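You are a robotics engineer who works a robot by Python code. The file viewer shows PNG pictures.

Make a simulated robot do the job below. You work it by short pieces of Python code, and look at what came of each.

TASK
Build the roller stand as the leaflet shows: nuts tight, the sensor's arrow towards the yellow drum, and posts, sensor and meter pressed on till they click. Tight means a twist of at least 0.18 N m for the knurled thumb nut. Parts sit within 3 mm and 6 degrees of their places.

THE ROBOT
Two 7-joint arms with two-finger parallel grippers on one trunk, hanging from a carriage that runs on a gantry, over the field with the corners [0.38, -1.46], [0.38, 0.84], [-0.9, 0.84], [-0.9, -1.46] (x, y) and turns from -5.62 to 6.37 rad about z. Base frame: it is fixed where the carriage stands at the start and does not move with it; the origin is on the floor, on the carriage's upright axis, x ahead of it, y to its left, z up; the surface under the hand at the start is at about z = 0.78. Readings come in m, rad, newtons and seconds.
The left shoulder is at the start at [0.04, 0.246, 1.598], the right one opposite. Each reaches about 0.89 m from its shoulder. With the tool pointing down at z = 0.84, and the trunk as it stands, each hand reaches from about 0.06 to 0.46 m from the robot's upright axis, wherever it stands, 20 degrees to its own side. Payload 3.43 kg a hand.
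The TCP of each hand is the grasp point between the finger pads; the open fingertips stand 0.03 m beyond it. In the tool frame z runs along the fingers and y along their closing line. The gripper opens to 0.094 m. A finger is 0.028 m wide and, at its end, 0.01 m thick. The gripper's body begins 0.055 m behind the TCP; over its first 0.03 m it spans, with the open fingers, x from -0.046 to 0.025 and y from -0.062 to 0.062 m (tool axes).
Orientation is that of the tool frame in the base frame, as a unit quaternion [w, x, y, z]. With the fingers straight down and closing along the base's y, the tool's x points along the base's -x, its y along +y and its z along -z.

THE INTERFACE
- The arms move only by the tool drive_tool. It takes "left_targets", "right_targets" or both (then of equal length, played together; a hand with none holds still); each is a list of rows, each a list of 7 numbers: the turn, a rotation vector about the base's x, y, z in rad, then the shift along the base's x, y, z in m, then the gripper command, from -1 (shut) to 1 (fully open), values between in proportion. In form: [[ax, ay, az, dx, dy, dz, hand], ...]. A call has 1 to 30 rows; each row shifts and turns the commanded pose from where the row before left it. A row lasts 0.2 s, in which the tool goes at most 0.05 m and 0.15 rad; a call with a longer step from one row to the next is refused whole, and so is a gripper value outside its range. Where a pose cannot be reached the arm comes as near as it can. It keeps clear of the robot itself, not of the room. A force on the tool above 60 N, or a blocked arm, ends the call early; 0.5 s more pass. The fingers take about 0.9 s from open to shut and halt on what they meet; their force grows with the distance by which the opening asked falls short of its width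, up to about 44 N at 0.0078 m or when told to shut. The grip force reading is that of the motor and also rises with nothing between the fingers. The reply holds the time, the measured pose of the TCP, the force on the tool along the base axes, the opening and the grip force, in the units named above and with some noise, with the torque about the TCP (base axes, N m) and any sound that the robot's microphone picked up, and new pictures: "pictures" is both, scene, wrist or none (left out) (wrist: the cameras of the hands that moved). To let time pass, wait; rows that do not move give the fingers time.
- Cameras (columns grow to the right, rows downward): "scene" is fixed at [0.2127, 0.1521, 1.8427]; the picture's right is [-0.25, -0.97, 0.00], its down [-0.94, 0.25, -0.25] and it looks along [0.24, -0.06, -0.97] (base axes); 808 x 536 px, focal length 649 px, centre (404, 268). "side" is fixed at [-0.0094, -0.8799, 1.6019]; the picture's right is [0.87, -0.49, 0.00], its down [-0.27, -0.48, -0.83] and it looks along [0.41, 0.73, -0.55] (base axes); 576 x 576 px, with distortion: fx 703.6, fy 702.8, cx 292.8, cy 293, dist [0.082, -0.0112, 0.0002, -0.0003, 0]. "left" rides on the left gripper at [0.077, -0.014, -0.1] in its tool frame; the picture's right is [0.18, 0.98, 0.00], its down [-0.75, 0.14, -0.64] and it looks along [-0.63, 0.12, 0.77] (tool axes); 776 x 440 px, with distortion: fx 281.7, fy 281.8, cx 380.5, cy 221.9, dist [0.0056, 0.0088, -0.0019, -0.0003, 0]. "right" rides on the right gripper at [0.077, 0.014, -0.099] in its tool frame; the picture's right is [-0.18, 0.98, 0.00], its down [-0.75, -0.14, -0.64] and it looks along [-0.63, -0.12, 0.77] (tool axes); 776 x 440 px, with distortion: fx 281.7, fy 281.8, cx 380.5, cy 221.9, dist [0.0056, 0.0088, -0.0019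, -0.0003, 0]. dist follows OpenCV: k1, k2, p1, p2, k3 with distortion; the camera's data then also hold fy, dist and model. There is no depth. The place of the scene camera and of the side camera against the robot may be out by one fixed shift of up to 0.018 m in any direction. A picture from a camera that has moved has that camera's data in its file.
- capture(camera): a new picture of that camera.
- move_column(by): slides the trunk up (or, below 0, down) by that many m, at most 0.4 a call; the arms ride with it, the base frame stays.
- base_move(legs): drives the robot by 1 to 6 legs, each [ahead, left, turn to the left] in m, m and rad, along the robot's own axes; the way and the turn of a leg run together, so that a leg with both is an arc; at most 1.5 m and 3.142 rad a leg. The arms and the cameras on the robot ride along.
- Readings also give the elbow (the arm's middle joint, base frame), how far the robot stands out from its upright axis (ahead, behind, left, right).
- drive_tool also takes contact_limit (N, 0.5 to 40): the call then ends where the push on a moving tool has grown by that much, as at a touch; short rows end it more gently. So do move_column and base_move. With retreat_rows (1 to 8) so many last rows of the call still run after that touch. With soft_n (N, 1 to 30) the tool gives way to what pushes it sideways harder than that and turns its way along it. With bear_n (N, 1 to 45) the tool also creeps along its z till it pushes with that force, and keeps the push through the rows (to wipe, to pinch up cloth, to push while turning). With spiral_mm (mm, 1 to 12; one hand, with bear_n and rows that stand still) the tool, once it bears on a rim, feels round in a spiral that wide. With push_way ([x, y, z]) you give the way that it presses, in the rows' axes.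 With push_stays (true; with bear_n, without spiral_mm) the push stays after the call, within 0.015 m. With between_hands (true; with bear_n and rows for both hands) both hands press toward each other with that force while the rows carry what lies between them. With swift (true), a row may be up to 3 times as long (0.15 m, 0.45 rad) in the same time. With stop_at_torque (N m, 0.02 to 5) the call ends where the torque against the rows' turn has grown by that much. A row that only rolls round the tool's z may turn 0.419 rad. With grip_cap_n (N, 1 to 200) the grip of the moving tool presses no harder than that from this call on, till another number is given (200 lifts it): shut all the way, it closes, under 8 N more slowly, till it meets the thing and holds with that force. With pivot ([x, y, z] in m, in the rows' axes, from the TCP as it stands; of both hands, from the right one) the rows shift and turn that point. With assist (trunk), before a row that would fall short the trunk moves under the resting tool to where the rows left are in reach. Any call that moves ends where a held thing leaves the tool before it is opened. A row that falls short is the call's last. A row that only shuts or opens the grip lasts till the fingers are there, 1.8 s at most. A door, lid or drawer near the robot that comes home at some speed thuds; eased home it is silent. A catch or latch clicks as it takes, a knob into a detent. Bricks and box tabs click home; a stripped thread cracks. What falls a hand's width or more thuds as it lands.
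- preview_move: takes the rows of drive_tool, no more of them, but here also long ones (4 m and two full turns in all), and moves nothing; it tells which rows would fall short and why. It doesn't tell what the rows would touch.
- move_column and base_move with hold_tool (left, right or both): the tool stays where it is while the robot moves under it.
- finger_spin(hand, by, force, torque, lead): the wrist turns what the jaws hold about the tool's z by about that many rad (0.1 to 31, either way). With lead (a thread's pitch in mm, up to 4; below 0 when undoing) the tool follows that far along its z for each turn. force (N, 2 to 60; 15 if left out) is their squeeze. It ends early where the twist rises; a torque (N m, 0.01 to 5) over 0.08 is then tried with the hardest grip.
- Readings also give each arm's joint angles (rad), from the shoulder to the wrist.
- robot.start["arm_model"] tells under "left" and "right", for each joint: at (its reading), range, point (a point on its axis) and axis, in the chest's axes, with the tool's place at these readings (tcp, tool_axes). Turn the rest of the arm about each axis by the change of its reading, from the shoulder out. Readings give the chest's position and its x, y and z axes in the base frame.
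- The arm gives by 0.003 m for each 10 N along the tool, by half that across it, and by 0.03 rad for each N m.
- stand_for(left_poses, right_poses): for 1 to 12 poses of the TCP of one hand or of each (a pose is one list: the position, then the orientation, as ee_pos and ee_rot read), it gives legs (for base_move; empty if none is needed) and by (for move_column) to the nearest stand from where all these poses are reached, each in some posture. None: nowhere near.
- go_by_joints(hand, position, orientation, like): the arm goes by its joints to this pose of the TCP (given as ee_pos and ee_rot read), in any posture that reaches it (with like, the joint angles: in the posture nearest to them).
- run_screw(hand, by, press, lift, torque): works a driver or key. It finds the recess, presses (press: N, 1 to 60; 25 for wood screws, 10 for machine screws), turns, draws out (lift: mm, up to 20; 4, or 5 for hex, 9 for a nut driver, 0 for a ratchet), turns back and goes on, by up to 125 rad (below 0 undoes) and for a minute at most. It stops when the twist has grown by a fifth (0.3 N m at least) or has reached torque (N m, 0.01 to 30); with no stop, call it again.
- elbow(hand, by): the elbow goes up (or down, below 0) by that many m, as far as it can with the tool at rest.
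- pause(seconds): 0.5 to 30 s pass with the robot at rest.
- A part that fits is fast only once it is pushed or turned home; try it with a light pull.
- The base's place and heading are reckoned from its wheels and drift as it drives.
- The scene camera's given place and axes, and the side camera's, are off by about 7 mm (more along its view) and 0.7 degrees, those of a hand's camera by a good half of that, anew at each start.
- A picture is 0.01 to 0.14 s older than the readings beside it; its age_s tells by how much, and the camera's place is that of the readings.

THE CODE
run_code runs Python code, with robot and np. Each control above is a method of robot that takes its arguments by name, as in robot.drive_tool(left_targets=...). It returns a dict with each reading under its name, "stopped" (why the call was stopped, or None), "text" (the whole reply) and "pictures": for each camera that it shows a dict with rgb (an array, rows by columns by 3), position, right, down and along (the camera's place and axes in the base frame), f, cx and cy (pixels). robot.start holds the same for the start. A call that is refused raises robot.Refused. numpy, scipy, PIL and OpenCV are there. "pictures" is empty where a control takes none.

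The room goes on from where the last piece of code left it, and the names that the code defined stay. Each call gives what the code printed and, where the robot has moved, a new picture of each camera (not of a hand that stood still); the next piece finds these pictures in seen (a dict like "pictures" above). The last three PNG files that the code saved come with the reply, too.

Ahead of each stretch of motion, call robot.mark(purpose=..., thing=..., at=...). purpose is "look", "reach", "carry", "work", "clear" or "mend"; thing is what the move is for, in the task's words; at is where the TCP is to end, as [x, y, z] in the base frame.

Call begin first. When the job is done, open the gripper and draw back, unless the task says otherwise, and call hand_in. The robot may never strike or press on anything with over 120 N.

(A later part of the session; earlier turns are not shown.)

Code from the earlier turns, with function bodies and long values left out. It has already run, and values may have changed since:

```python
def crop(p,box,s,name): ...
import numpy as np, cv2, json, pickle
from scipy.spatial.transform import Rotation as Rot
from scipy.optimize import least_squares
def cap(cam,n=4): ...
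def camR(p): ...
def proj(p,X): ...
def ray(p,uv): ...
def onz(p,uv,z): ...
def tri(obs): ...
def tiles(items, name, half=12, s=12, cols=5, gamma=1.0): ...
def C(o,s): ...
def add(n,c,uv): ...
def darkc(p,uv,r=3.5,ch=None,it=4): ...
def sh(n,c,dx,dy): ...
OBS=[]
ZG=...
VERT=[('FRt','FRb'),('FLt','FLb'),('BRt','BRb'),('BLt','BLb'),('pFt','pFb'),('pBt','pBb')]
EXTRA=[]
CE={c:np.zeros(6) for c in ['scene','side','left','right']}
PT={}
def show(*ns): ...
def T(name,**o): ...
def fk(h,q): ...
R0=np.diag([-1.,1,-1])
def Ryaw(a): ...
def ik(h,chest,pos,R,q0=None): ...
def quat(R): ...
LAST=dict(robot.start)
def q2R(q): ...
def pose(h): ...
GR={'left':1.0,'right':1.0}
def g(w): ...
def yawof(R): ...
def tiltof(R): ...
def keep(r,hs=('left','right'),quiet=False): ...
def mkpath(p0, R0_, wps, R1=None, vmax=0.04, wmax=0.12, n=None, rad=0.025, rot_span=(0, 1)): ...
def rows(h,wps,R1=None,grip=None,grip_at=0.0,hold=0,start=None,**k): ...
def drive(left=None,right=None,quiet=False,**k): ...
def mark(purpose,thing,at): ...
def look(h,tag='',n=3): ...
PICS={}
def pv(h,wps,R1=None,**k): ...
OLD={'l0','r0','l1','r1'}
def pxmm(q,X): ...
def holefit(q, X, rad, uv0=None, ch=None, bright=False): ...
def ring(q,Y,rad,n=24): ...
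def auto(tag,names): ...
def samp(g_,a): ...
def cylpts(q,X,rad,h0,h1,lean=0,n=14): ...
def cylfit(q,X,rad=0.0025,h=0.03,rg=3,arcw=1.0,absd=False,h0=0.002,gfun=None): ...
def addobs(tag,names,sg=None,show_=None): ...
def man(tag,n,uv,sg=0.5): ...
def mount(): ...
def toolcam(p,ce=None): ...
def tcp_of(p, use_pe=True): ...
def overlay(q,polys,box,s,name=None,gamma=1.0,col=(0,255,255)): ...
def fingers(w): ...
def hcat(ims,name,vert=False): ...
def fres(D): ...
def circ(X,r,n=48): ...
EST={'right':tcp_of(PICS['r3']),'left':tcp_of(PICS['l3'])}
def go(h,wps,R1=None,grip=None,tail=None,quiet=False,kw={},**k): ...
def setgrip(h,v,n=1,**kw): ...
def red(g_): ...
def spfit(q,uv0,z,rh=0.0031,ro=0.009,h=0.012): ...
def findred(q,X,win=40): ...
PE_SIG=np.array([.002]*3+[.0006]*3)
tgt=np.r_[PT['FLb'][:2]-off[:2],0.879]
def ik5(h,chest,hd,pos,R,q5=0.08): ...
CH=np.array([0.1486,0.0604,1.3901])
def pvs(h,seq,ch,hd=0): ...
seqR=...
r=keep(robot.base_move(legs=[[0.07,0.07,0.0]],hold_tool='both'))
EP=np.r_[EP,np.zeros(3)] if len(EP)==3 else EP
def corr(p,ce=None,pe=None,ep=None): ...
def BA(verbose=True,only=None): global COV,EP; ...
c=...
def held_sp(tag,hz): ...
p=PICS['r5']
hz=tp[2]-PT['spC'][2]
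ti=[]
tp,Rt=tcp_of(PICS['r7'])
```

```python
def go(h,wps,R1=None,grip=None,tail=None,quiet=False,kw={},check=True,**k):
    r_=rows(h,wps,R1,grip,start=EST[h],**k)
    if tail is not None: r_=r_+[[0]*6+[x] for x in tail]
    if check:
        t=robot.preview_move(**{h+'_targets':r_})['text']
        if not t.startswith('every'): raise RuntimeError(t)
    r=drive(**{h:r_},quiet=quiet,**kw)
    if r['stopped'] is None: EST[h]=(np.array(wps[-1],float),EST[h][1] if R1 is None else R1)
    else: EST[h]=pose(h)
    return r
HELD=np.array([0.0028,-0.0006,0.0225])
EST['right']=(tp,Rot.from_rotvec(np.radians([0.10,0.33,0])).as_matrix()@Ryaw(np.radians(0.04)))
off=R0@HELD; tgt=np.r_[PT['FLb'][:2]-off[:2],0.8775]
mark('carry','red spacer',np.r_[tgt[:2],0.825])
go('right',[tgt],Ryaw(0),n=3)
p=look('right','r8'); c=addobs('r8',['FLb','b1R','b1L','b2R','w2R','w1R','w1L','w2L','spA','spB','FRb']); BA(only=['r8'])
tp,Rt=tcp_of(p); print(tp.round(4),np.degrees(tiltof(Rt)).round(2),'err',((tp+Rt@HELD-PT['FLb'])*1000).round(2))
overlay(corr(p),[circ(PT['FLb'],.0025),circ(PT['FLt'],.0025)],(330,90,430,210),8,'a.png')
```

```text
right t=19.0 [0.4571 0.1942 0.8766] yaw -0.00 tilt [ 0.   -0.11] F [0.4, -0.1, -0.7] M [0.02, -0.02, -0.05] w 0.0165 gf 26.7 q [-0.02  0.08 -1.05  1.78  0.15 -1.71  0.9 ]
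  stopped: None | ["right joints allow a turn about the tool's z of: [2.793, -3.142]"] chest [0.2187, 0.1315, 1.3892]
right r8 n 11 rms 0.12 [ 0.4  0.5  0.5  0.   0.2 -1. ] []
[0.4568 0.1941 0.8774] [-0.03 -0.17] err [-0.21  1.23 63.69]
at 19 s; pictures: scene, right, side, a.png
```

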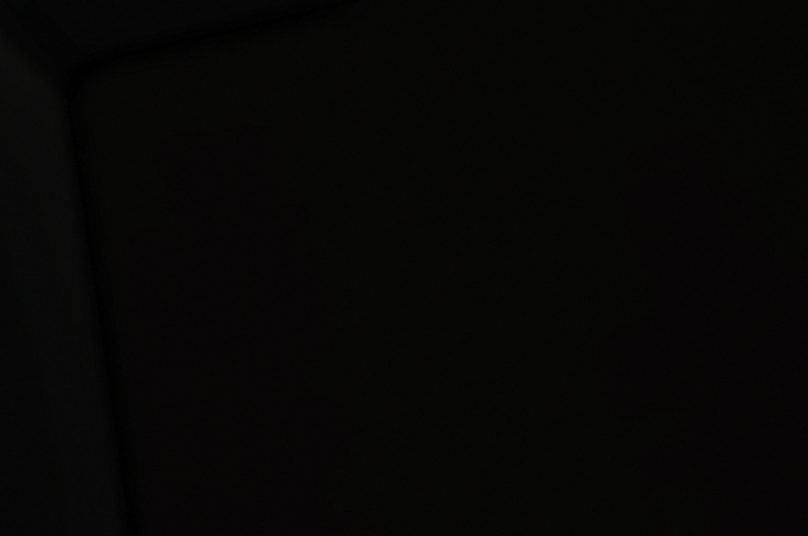

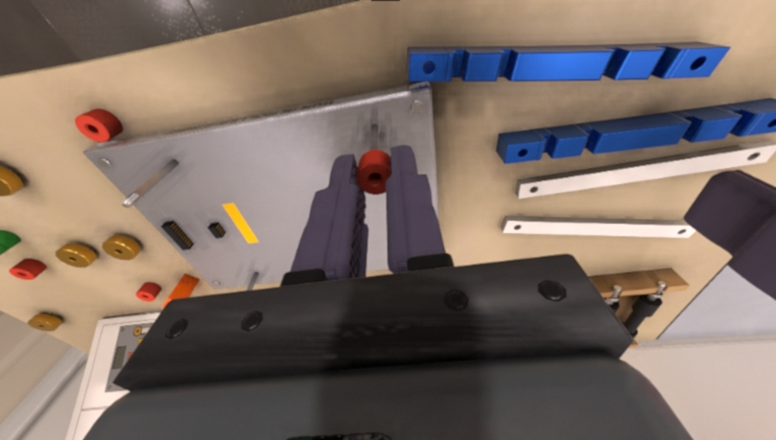

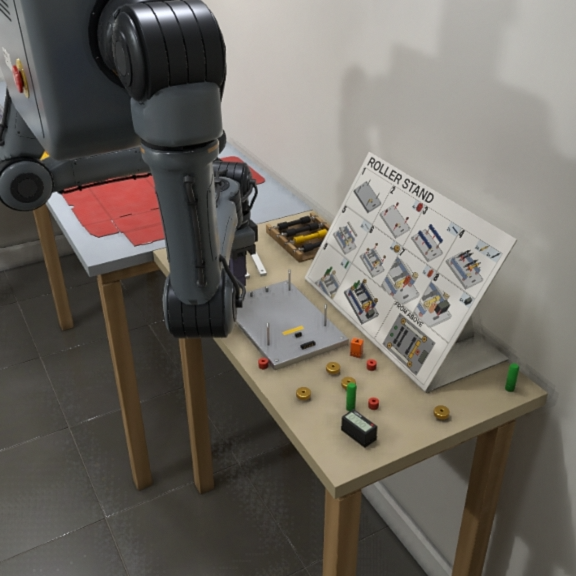

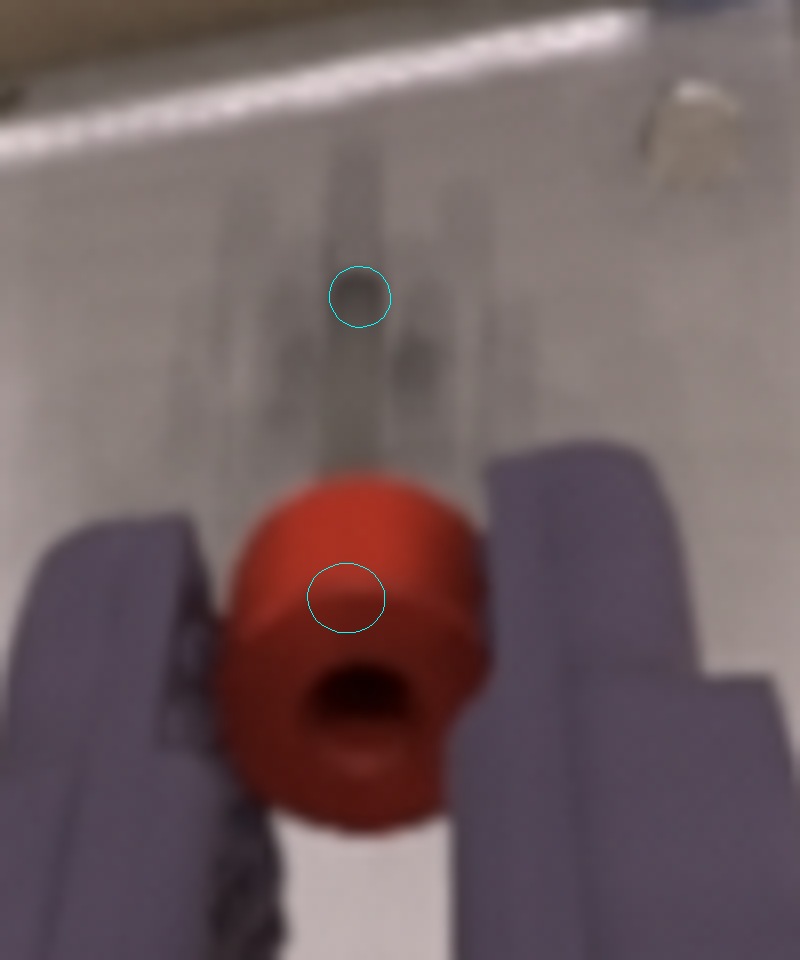

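```python
def lower(h,dxy,dz,limit=6,first=0.0,step=0.01,**kw):
    g_=GR[h]; r_=[[0,0,0,float(dxy[0]),float(dxy[1]),-first,g_]]; n=int(np.ceil((dz-first)/step))
    r_+=[[0,0,0,0,0,-(dz-first)/n,g_]]*n
    t=robot.preview_move(**{h+'_targets':r_})['text']
    if not t.startswith('every'): raise RuntimeError(t)
    r=drive(**{h:r_},contact_limit=limit,**kw)
    EST[h]=(pose(h)[0],EST[h][1]); return r
e=tp+Rt@HELD-PT['FLb']
r=lower('right',-e[:2],tp[2]-0.8235,limit=6)
p=look('right','r9'); crop(p,(320,110,440,230),7,'a.png')
```

```text
right t=22.1 [0.4576 0.1919 0.8265] yaw -0.00 tilt [0. 0.] F [-0.4, -0.2, 0.2] M [0.01, 0.01, -0.01] w 0.0165 gf 26.8 q [-0.04  0.07 -1.03  1.65  0.15 -1.57  0.88]
  stopped: stopped in row 7 (right hand): the force on the tool changed by as much as was asked; the commanded pose now lies on the row's line, as far along as the tool got | ["right joints allow a turn about the tool's z of: [2.793, -5.236]", "stopped in row 7 (right hand): the force on the tool changed by as much as was asked; the commanded pose now lies on the row's line, as far along as the tool got"] chest [0.2187, 0.1316, 1.3892]
at 22 s; pictures: scene, right, side, a.png
```

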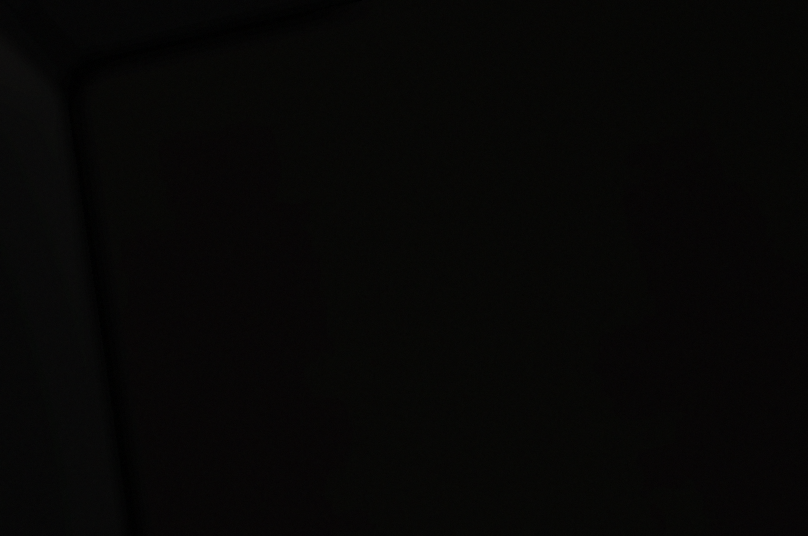

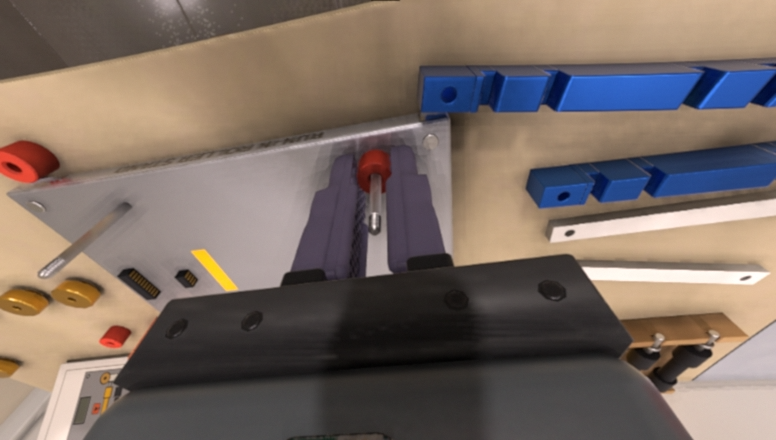

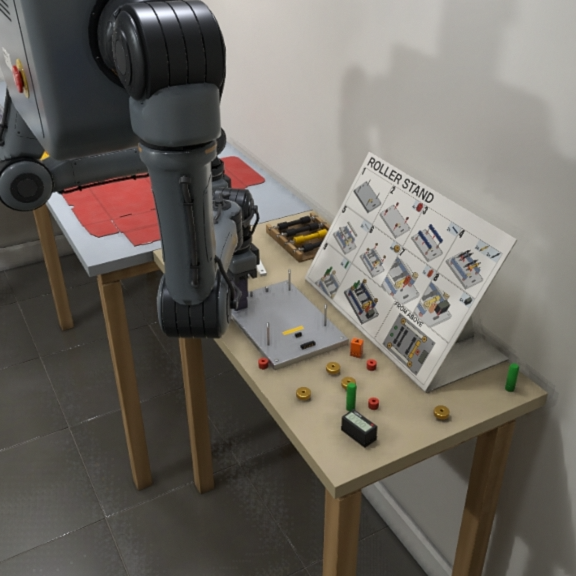

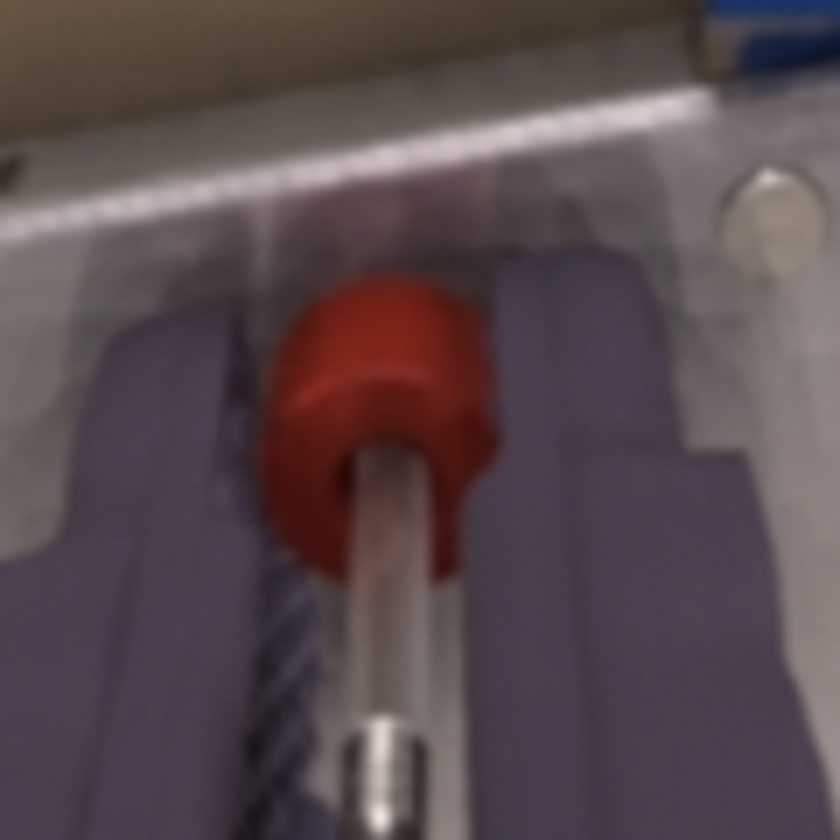

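```python
EST['right']=(np.array([0.4572,0.1918,0.8262]),R0)
def mkpath(p0,R0_,wps,R1=None,vmax=0.04,wmax=0.12,n=None,rad=0.025,rot_span=(0,1)):
    P=[np.array(p0,float)]+[np.array(w,float) for w in wps]; pts=[P[0]]
    for i in range(1,len(P)-1):
        a,b,c=P[i-1],P[i],P[i+1]; la,lc_=np.linalg.norm(b-a),np.linalg.norm(c-b)
        if la<1e-6 or lc_<1e-6: continue
        ra,rc=min(rad,la*0.5),min(rad,lc_*0.5); s,e=b+(a-b)/la*ra,b+(c-b)/lc_*rc
        for t in np.linspace(0,1,9): pts.append((1-t)**2*s+2*t*(1-t)*b+t*t*e)
    pts.append(P[-1]); pts=np.array(pts); d=np.r_[0,np.cumsum(np.linalg.norm(np.diff(pts,axis=0),axis=1)+1e-9)]; L=d[-1]
    rv=np.zeros(3) if R1 is None else Rot.from_matrix(R1@R0_.T).as_rotvec(); ang=np.linalg.norm(rv)
    if n is None: n=int(max(3,np.ceil(1.55*L/vmax)+1,np.ceil(1.55*ang/wmax/(rot_span[1]-rot_span[0]))))
    u=np.arange(1,n+1)/n; s=0.08*u+0.92*(0.5-0.5*np.cos(np.pi*u))
    pos=np.array([np.interp(s*L,d,pts[:,k]) for k in range(3)]).T
    sr=np.clip((s-rot_span[0])/(rot_span[1]-rot_span[0]),0,1)
    return pos,np.diff(np.r_[0,sr])[:,None]*rv
def check_sp(tag,name):
    p=look('right',tag); q=corr(p); Y,ex=spfit(q,findred(q,PT[name]),PT[name][2]); tp,Rt=tcp_of(p)
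    print('spacer',Y.round(4),'known',PT[name].round(4),'tcp',tp.round(4),'rel',((Y-tp)*1000).round(1)); tiles([(p,proj(q,Y)[0],name,ex)],'a.png',half=35,s=8); return Y,tp
p0=EST['right'][0]
mark('clear','red spacer',p0+[0,0,0.06])
setgrip('right',g(0.036))
tgt=np.r_[PT['spC'][:2],0.8122]
mark('reach','red spacer',tgt)
go('right',[p0+[0,0,0.072],tgt+[0,0,0.085],tgt],rad=0.035,vmax=0.042)
Y,tp=check_sp('r10','spC')
```

```text
right t=22.8 [0.4575 0.1919 0.8264] yaw -0.00 tilt [0. 0.] F [0.4, 0.3, 0.8] M [-0.01, 0.05, 0.02] w 0.0354 gf 0.1 q [-0.04  0.07 -1.03  1.65  0.15 -1.57  0.88]
  stopped: None | ['left_mean force: [-0.04, 0.45, 0.36]', 'right_mean force: [-0.03, 0.13, 0.36]', "right joints allow a turn about the tool's z of: [2.793, -5.236]"] chest [0.2187, 0.1316, 1.3892]
right t=27.3 [ 0.5398 -0.173   0.8118] yaw -0.00 tilt [0. 0.] F [-0.8, 0.7, -0.9] M [0.01, 0.0, 0.0] w 0.0354 gf 0.1 q [-0.3  -0.06  0.18  1.81  0.13 -1.5  -0.31]
  stopped: None | ["right joints allow a turn about the tool's z of: [2.793, -4.887]"] chest [0.2187, 0.1316, 1.3892]
spacer [ 0.5396 -0.1745  0.7902] known [ 0.539  -0.1743  0.7902] tcp [ 0.5401 -0.1739  0.8121] rel [ -0.5  -0.6 -21.9]
at 27 s; pictures: scene, right, side, a.png
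```

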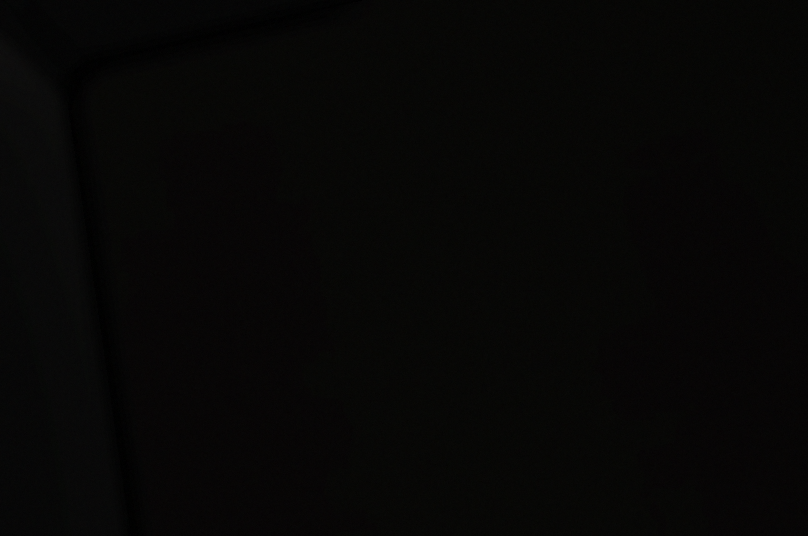

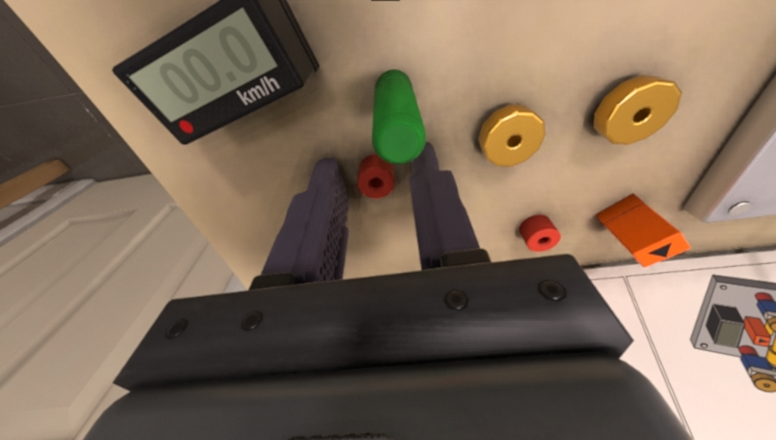

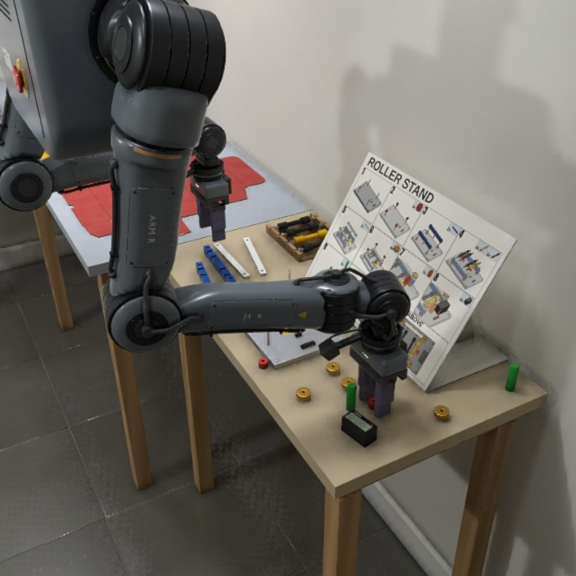

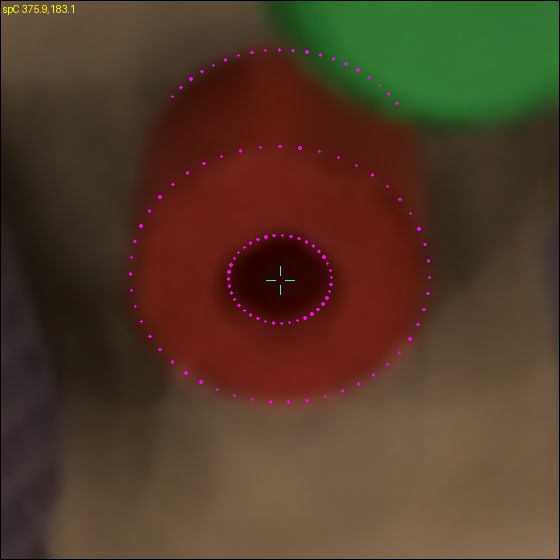

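```python
def addobs(tag,names,sg=None):
    p=PICS[tag]; q=corr(p); out=[]
    for n in names:
        u0=proj(q,PT[n])[0]
        if not(6<u0[0]<p['rgb'].shape[1]-6 and 6<u0[1]<p['rgb'].shape[0]-6): continue
        if n[:2] in('sp','w1','w2','b1','b2'):
            uv,Y,r_,s_=holefit(q,PT[n],0.003); ex=ring(q,Y,r_); s=0.25
        elif n in('n1','n2','n3','n4'):
            uv,Y,r_,s_=holefit(q,PT[n],0.0025); ex=ring(q,Y,r_); s=0.4
        elif n in('FRb','FLb','BRb','BLb'):
            uv,Y,v,ex=cylfit(q,PT[n]); s=0.3
        elif n in('pFb','pBb'):
            uv,Y,v,ex=cylfit(q,PT[n],0.003,0.007,h0=0.0005); s=0.4
        OBS[:]=[o for o in OBS if not(o[0] is p and o[1]==n)]
        OBS.append((p,n,uv,sg or s)); out.append((p,uv,tag+' '+n,ex))
    return out
def dropobs(tag,*ns): OBS[:]=[o for o in OBS if not(o[0] is PICS[tag] and (not ns or o[1] in ns))]
def rep(tag):
    tp,Rt=tcp_of(PICS[tag]); h=PICS[tag]['cam']; print(tag,'tcp',tp.round(4),'- cmd',((tp-EST[h][0])*1000).round(1),'yaw %.2f'%np.degrees(yawof(Rt)),'tilt',np.degrees(tiltof(Rt)).round(2)); return tp,Rt
addobs('r10',['n1','n2','spB','spC'])
setgrip('right',g(0.011))
p=look('right','r11'); c=addobs('r11',['n1','n2','spB']); BA(only=['r10','r11']); rep('r10'); tp,Rt=rep('r11')
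hz=tp[2]-PT['spC'][2]; HELD,it=held_sp('r11',hz); print(HELD.round(4))
assert 0.015<LAST['right_width']<0.018 and abs(HELD[0])<0.005
p0=EST['right'][0]; off=R0@HELD; tgt=np.r_[PT['BLb'][:2]-off[:2],0.8408+0.004+0.0112+hz]
mark('carry','red spacer',np.r_[tgt[:2],0.824])
go('right',[p0+[0,0,0.08],np.r_[tgt[:2],0.895],tgt],rad=0.03,vmax=0.042,hold=1)
p=look('right','r12'); c+=addobs('r12',['BLb','FRb','b2R','w2R','w1R','w1L','spB','pFb']); BA(only=['r12']); tp,Rt=rep('r12')
HELD2,it2=held_sp('r12',hz); print(HELD2.round(4),'err',((tp+Rt@HELD2-PT['BLb'])*1000).round(2)); tiles(c+[it,it2],'a.png',half=18,s=7,cols=7)
```

```text
right t=28.2 [ 0.5394 -0.1734  0.8118] yaw -0.00 tilt [0. 0.] F [-0.3, 0.4, 0.7] M [0.01, -0.03, 0.0] w 0.0164 gf 26.7 q [-0.3  -0.06  0.18  1.81  0.13 -1.5  -0.31]
  stopped: None | ['left_mean force: [-0.08, 0.06, -0.2]', 'right_mean force: [0.27, 0.08, 0.19]', "right joints allow a turn about the tool's z of: [2.793, -4.887]"] chest [0.2187, 0.1316, 1.3892]
right r10 n 4 rms 0.05 [-0.6  0.   0.6 -0.1  0.1 -0.1] []
right r11 n 3 rms 0.02 [-0.3  0.   0.2 -0.1 -0.  -0.1] []
r10 tcp [ 0.5399 -0.1738  0.812 ] - cmd [ 0.9  0.5 -0.2] yaw 0.15 tilt [ 0.05 -0.17]
r11 tcp [ 0.5395 -0.1743  0.8121] - cmd [ 0.5  0.  -0.1] yaw 0.13 tilt [ 0.05 -0.2 ]
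[ 0.0004 -0.0007  0.0218]
right t=32.1 [0.5786 0.1927 0.8782] yaw 0.00 tilt [ 0.11 -0.11] F [0.9, -0.1, -0.5] M [0.0, 0.02, -0.01] w 0.0164 gf 25.9 q [ 0.12 -0.1  -0.82  1.53  0.21 -1.68  0.61]
  stopped: None | ["right joints allow a turn about the tool's z of: [1.92, -1.92]"] chest [0.2186, 0.1315, 1.3892]
right r12 n 3 rms 0.10 [-0.2 -0.2 -1.3 -0.   1.  -0. ] []
r12 tcp [0.5793 0.1928 0.8787] - cmd [0.3 0.1 0.9] yaw 0.03 tilt [ 0.08 -0.22]
[ 0.0008 -0.0006  0.0218] err [ 0.16  0.49 65.59]
at 32 s; pictures: scene, right, side, a.png
```

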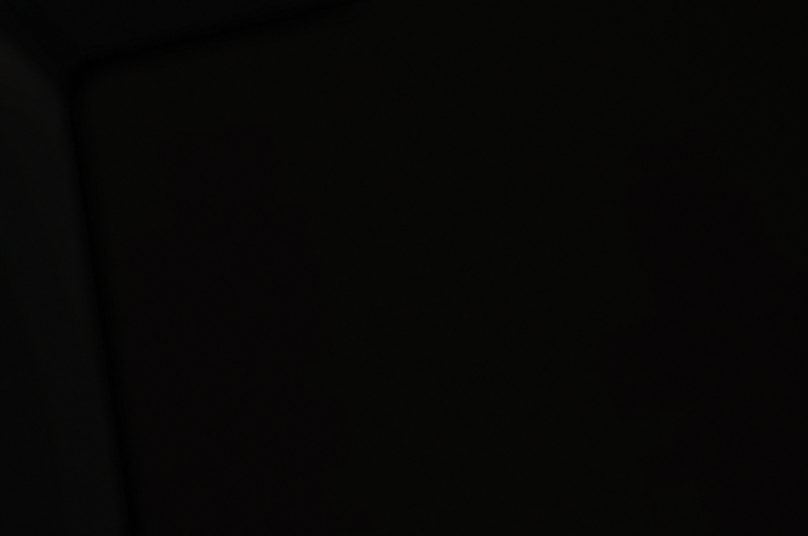

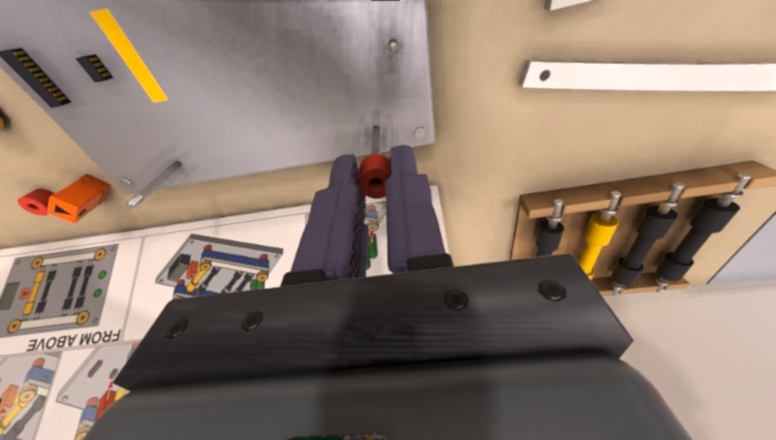

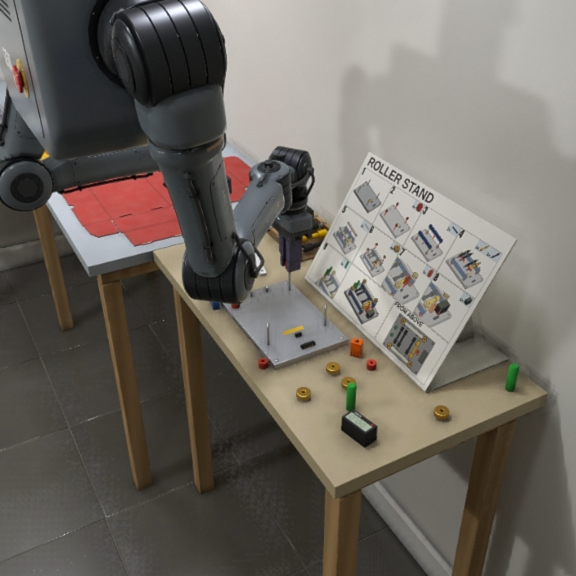

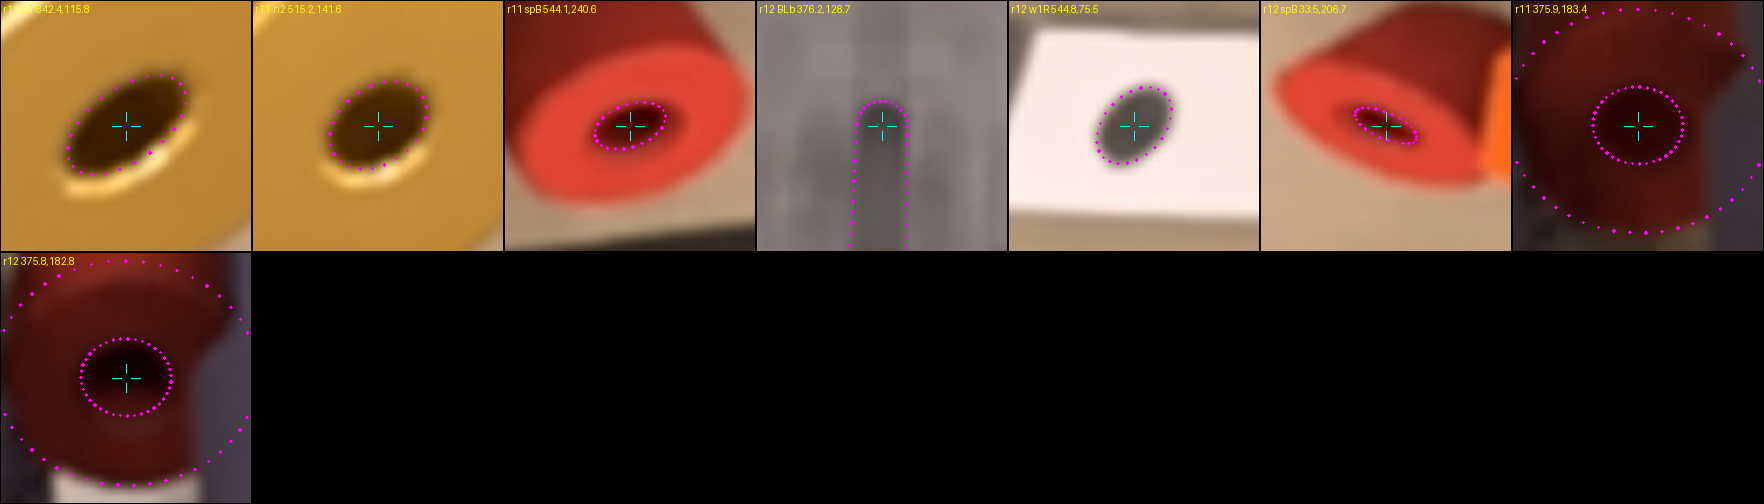

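```python
def lower(h,dxy,z,limit=6,step=0.01,**kw):
    p0=EST[h][0]; dz=p0[2]-z; g_=GR[h]; n=int(np.ceil(dz/step))
    r_=([[0,0,0,float(dxy[0]),float(dxy[1]),-0.001,g_]]+[[0,0,0,0,0,-(dz-0.001)/n,g_]]*n)
    t=robot.preview_move(**{h+'_targets':r_})['text']
    if not t.startswith('every'): raise RuntimeError(t)
    r=drive(**{h:r_},contact_limit=limit,**kw)
    EST[h]=(np.array([p0[0]+dxy[0],p0[1]+dxy[1],z if r['stopped'] is None else pose(h)[0][2]]),EST[h][1]); return r
r=lower('right',(0,-0.0003),0.8243)
p=look('right','r13')
hcat([crop(PICS['r10'],(590,185,700,275),7,'t.png'),crop(PICS['r12'],(35,160,125,230),8,'t.png')],'a.png')
hcat([crop(PICS['r1'],(450,150,490,190),14,'t.png'),crop(PICS['r0'],(525,50,570,90),14,'t.png'),crop(PICS['l0'],(225,128,260,163),16,'t.png')],'b.png')
hcat([crop(PICS['sc1'],(450,165,476,195),20,'t.png'),crop(PICS['sd1'],(343,332,370,362),20,'t.png'),crop(PICS['l1'],(10,60,70,100),12,'t.png')],'c.png')
```

```text
right t=34.7 [0.5793 0.1931 0.8259] yaw -0.00 tilt [0. 0.] F [-1.1, -0.3, 3.0] M [-0.05, 0.06, 0.0] w 0.0164 gf 26.5 q [ 0.11 -0.12 -0.79  1.38  0.2  -1.53  0.6 ]
  stopped: None | ["right joints allow a turn about the tool's z of: [0.524, -6.283]"] chest [0.2187, 0.1315, 1.3893]
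at 35 s; pictures: scene, right, side, b.png, t.png, c.png
```

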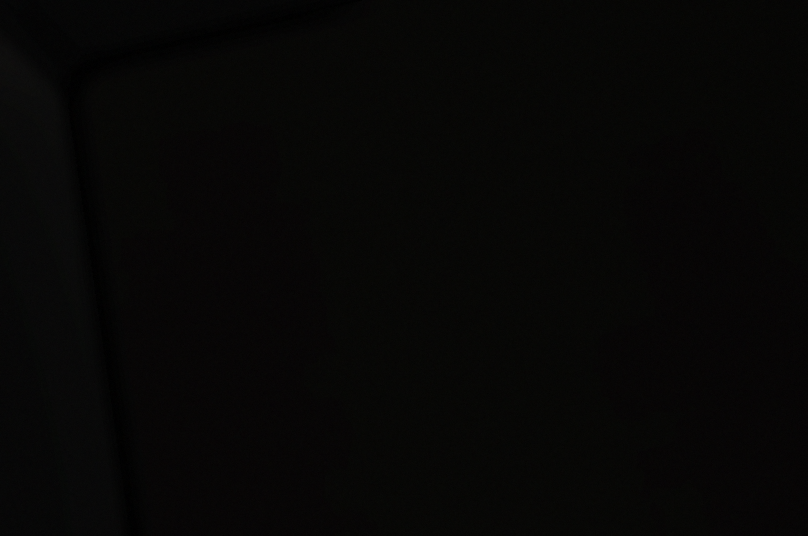

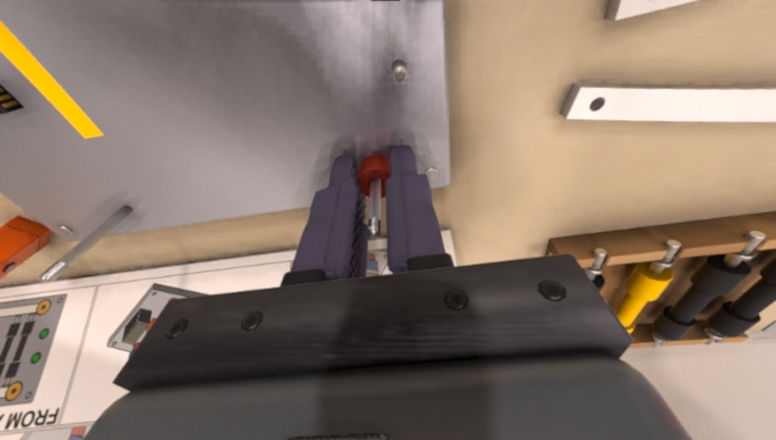

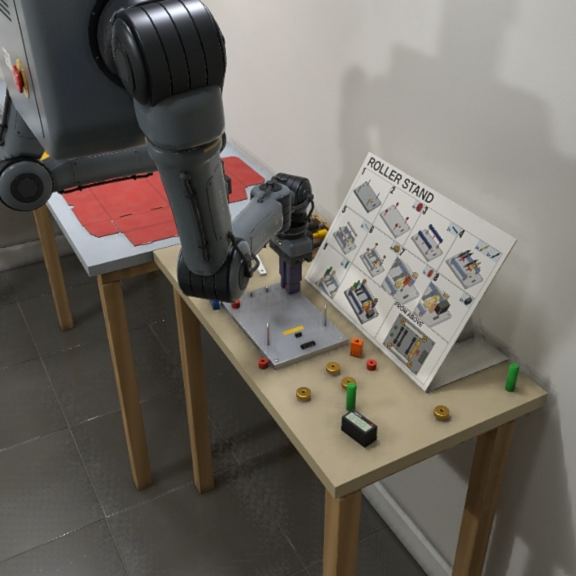

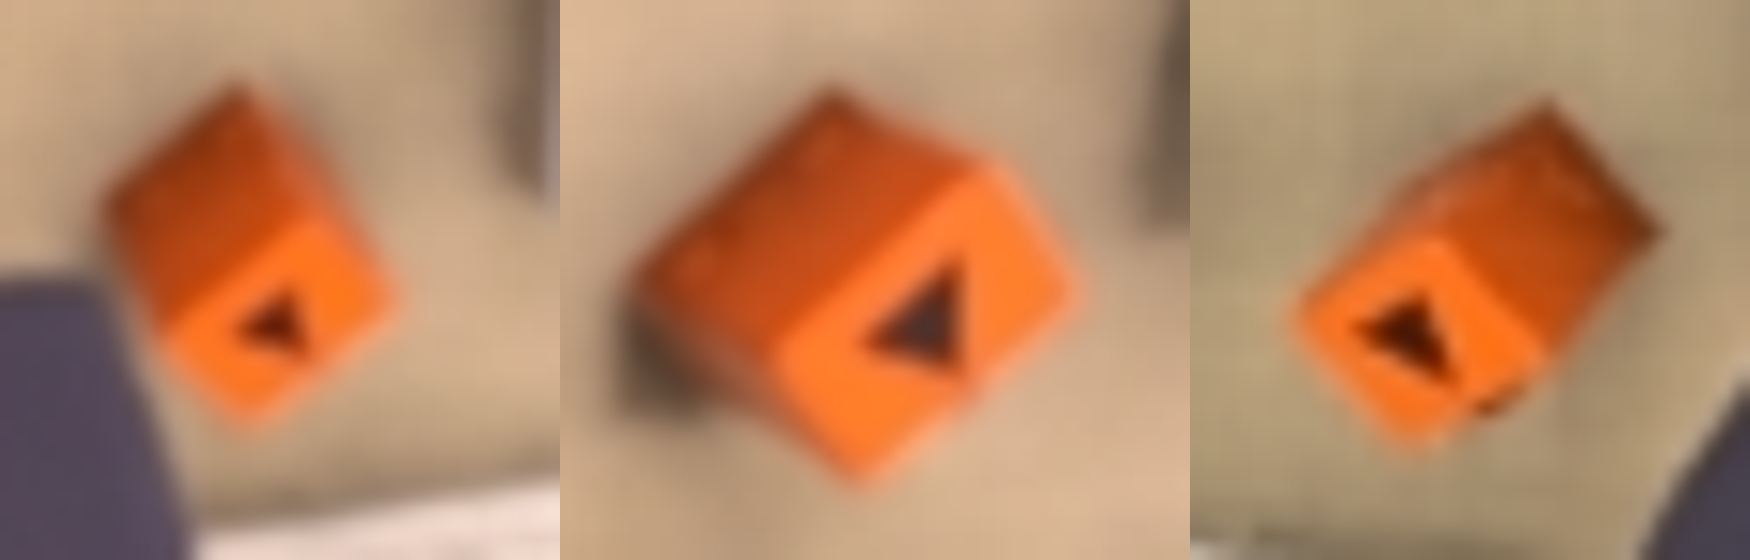

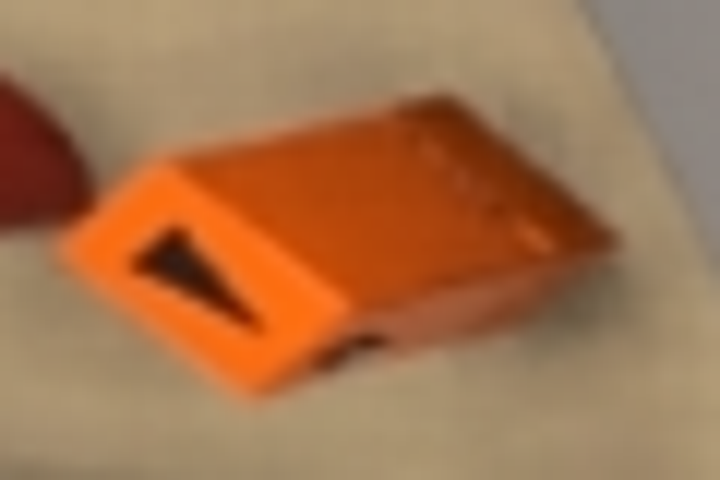

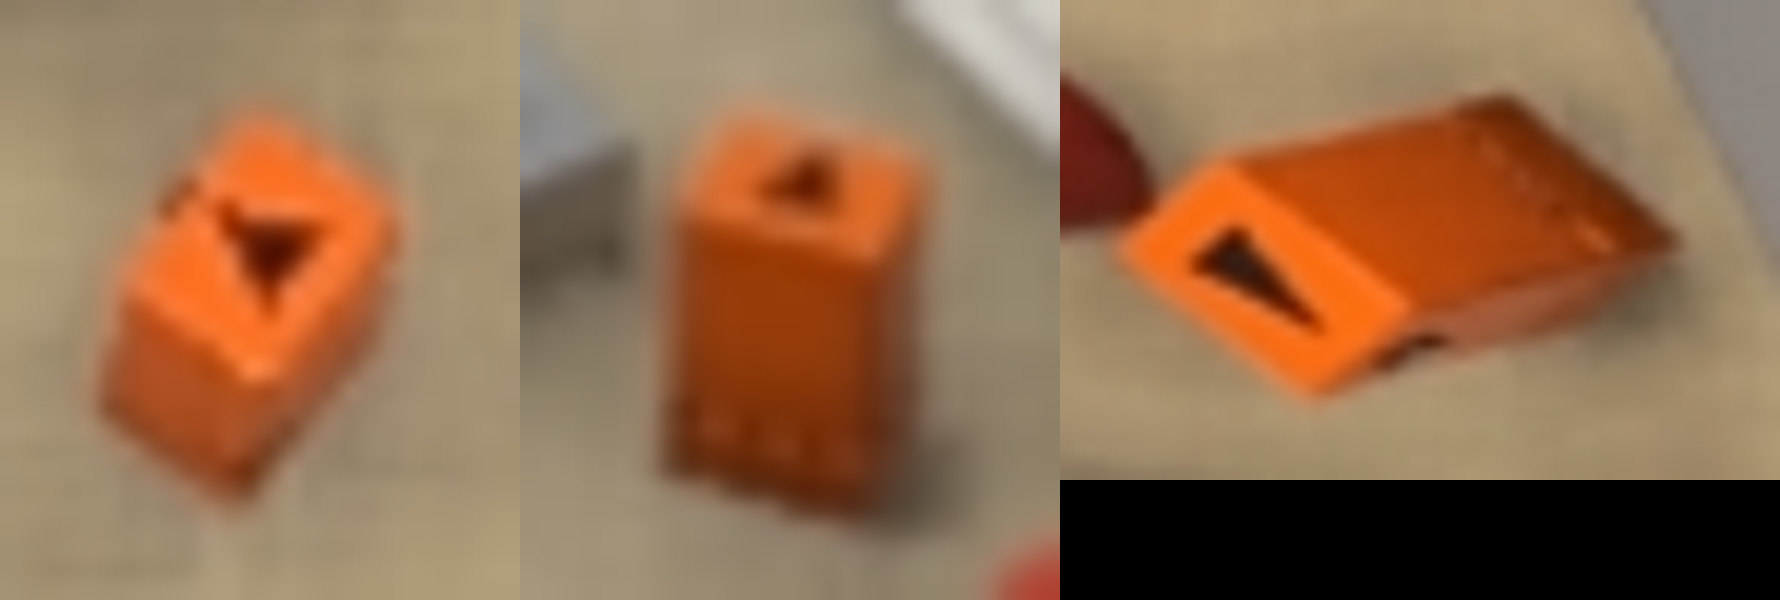

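```python
def cropi(p,box,s,gamma=1.0): return overlay(p,[],box,s,gamma=gamma)
def boxpts(v):
    cx,cy,yaw,a,b,z0,z1=v; Z=Rot.from_euler('z',yaw).as_matrix()
    return np.array([Z@[sx*a/2,sy*b/2,0]+[cx,cy,z] for z in(z1,z0) for sx,sy in((1,1),(-1,1),(-1,-1),(1,-1))])
def boxlines(v):
    B=boxpts(v); return [B[[0,1,2,3,0]],B[[4,5,6,7,4]]]+[B[[i,i+4]] for i in range(4)]
def fitbox(v0,clicks,fix={}):
    v0=np.array(v0,float); Q={t:corr(PICS[t]) for t in clicks}
    def f(v):
        B=boxpts(v); out=[]
        for t,L in clicks.items():
            U=proj(Q[t],B)
            for uv in L: d=U-uv; out.append(d[np.argmin((d**2).sum(1))])
        return np.r_[np.concatenate(out),[(v[k]-x)*1e4 for k,x in fix.items()]]
    s=least_squares(f,v0,x_scale=0.001,loss='soft_l1'); print(s.x.round(4),'yaw',np.degrees(s.x[2]).round(1),'rms',np.sqrt((s.fun**2).mean()).round(2)); return s.x
def cl(o,s,ox,L): return [(o[0]+(x-ox)/s,o[1]+y/s) for x,y in L]
clk={'r0':cl((525,50),14,560,[(775,355),(990,160),(1085,295),(858,490),(630,285),(833,85)]),
'l0':cl((225,128),16,1190,[(1440,238),(1548,360),(1415,458),(1287,318),(1548,98),(1665,230)]),
'l1':cl((10,60),12,1060,[(1225,158),(1412,310),(1318,405),(1115,248),(1505,92),(1682,242)]),
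'sc1':cl((450,165),20,0,[(258,100),(405,215),(258,385),(115,280),(97,400),(238,515)])}
SENS=fitbox([0.591,-0.043,0.6,0.016,0.02,0.779,0.812],clk)
print(boxpts(SENS)[:4].round(4))
hcat([overlay(corr(PICS['r10']),boxlines(SENS),(590,185,700,275),7),overlay(corr(PICS['r12']),boxlines(SENS),(35,160,125,230),8)],'a.png')
```

```text
[ 0.5918 -0.0426  0.6721  0.0157  0.0197  0.778   0.8085] yaw 38.5 rms 0.31
[[ 0.5918 -0.03    0.8085]
 [ 0.5796 -0.0397  0.8085]
 [ 0.5918 -0.0552  0.8085]
 [ 0.6041 -0.0454  0.8085]]
at 35 s; pictures: a.png
```

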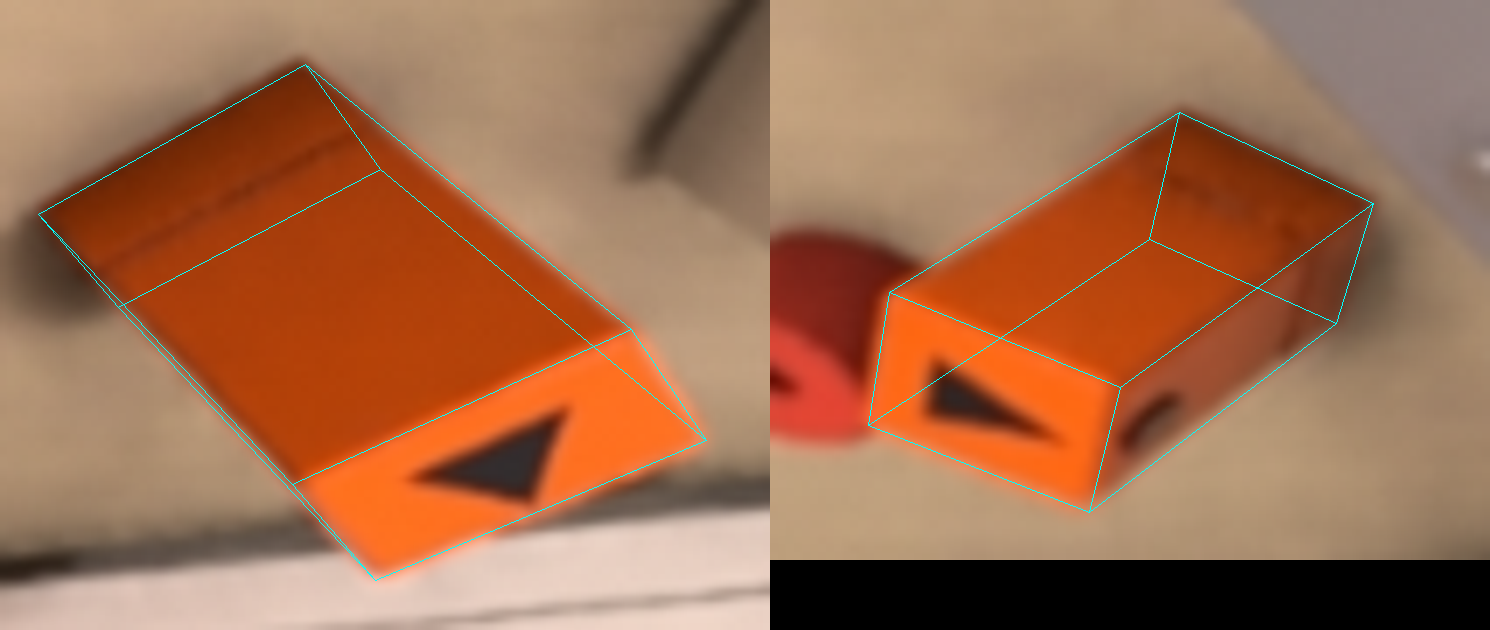

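```python
p0=EST['right'][0]
mark('clear','red spacer',p0+[0,0,0.06])
setgrip('right',g(0.030))
tgt=np.r_[PT['spB'][:2]+[-0.0005,-0.0003],0.8122]
mark('reach','red spacer',tgt)
go('right',[p0+[0,0,0.07],tgt+[0,0,0.082],tgt],rad=0.028,vmax=0.042)
Y,tp=check_sp('r14','spB')
```

```text
right t=35.8 [0.5786 0.1916 0.8241] yaw -0.00 tilt [0. 0.] F [0.5, 0.3, -0.2] M [0.0, -0.02, -0.01] w 0.0304 gf 0.0 q [ 0.11 -0.12 -0.79  1.37  0.2  -1.53  0.6 ]
  stopped: None | ['left_mean force: [0.27, -0.12, 0.15]', 'right_mean force: [-0.16, -0.29, 2.19]', "right joints allow a turn about the tool's z of: [0.524, -6.283]"] chest [0.2187, 0.1316, 1.3892]
right t=39.7 [ 0.5951 -0.0886  0.8118] yaw -0.00 tilt [0.11 0.  ] F [0.2, 0.4, -0.1] M [-0.01, 0.03, 0.01] w 0.0304 gf 0.1 q [-0.16  0.01 -0.09  1.69  0.11 -1.53 -0.01]
  stopped: None | ["right joints allow a turn about the tool's z of: [2.793, -5.061]"] chest [0.2187, 0.1316, 1.3892]
spacer [ 0.5938 -0.0885  0.7903] known [ 0.5939 -0.0883  0.7903] tcp [ 0.5929 -0.0892  0.8136] rel [  0.9   0.7 -23.3]
at 40 s; pictures: scene, right, side, a.png
```

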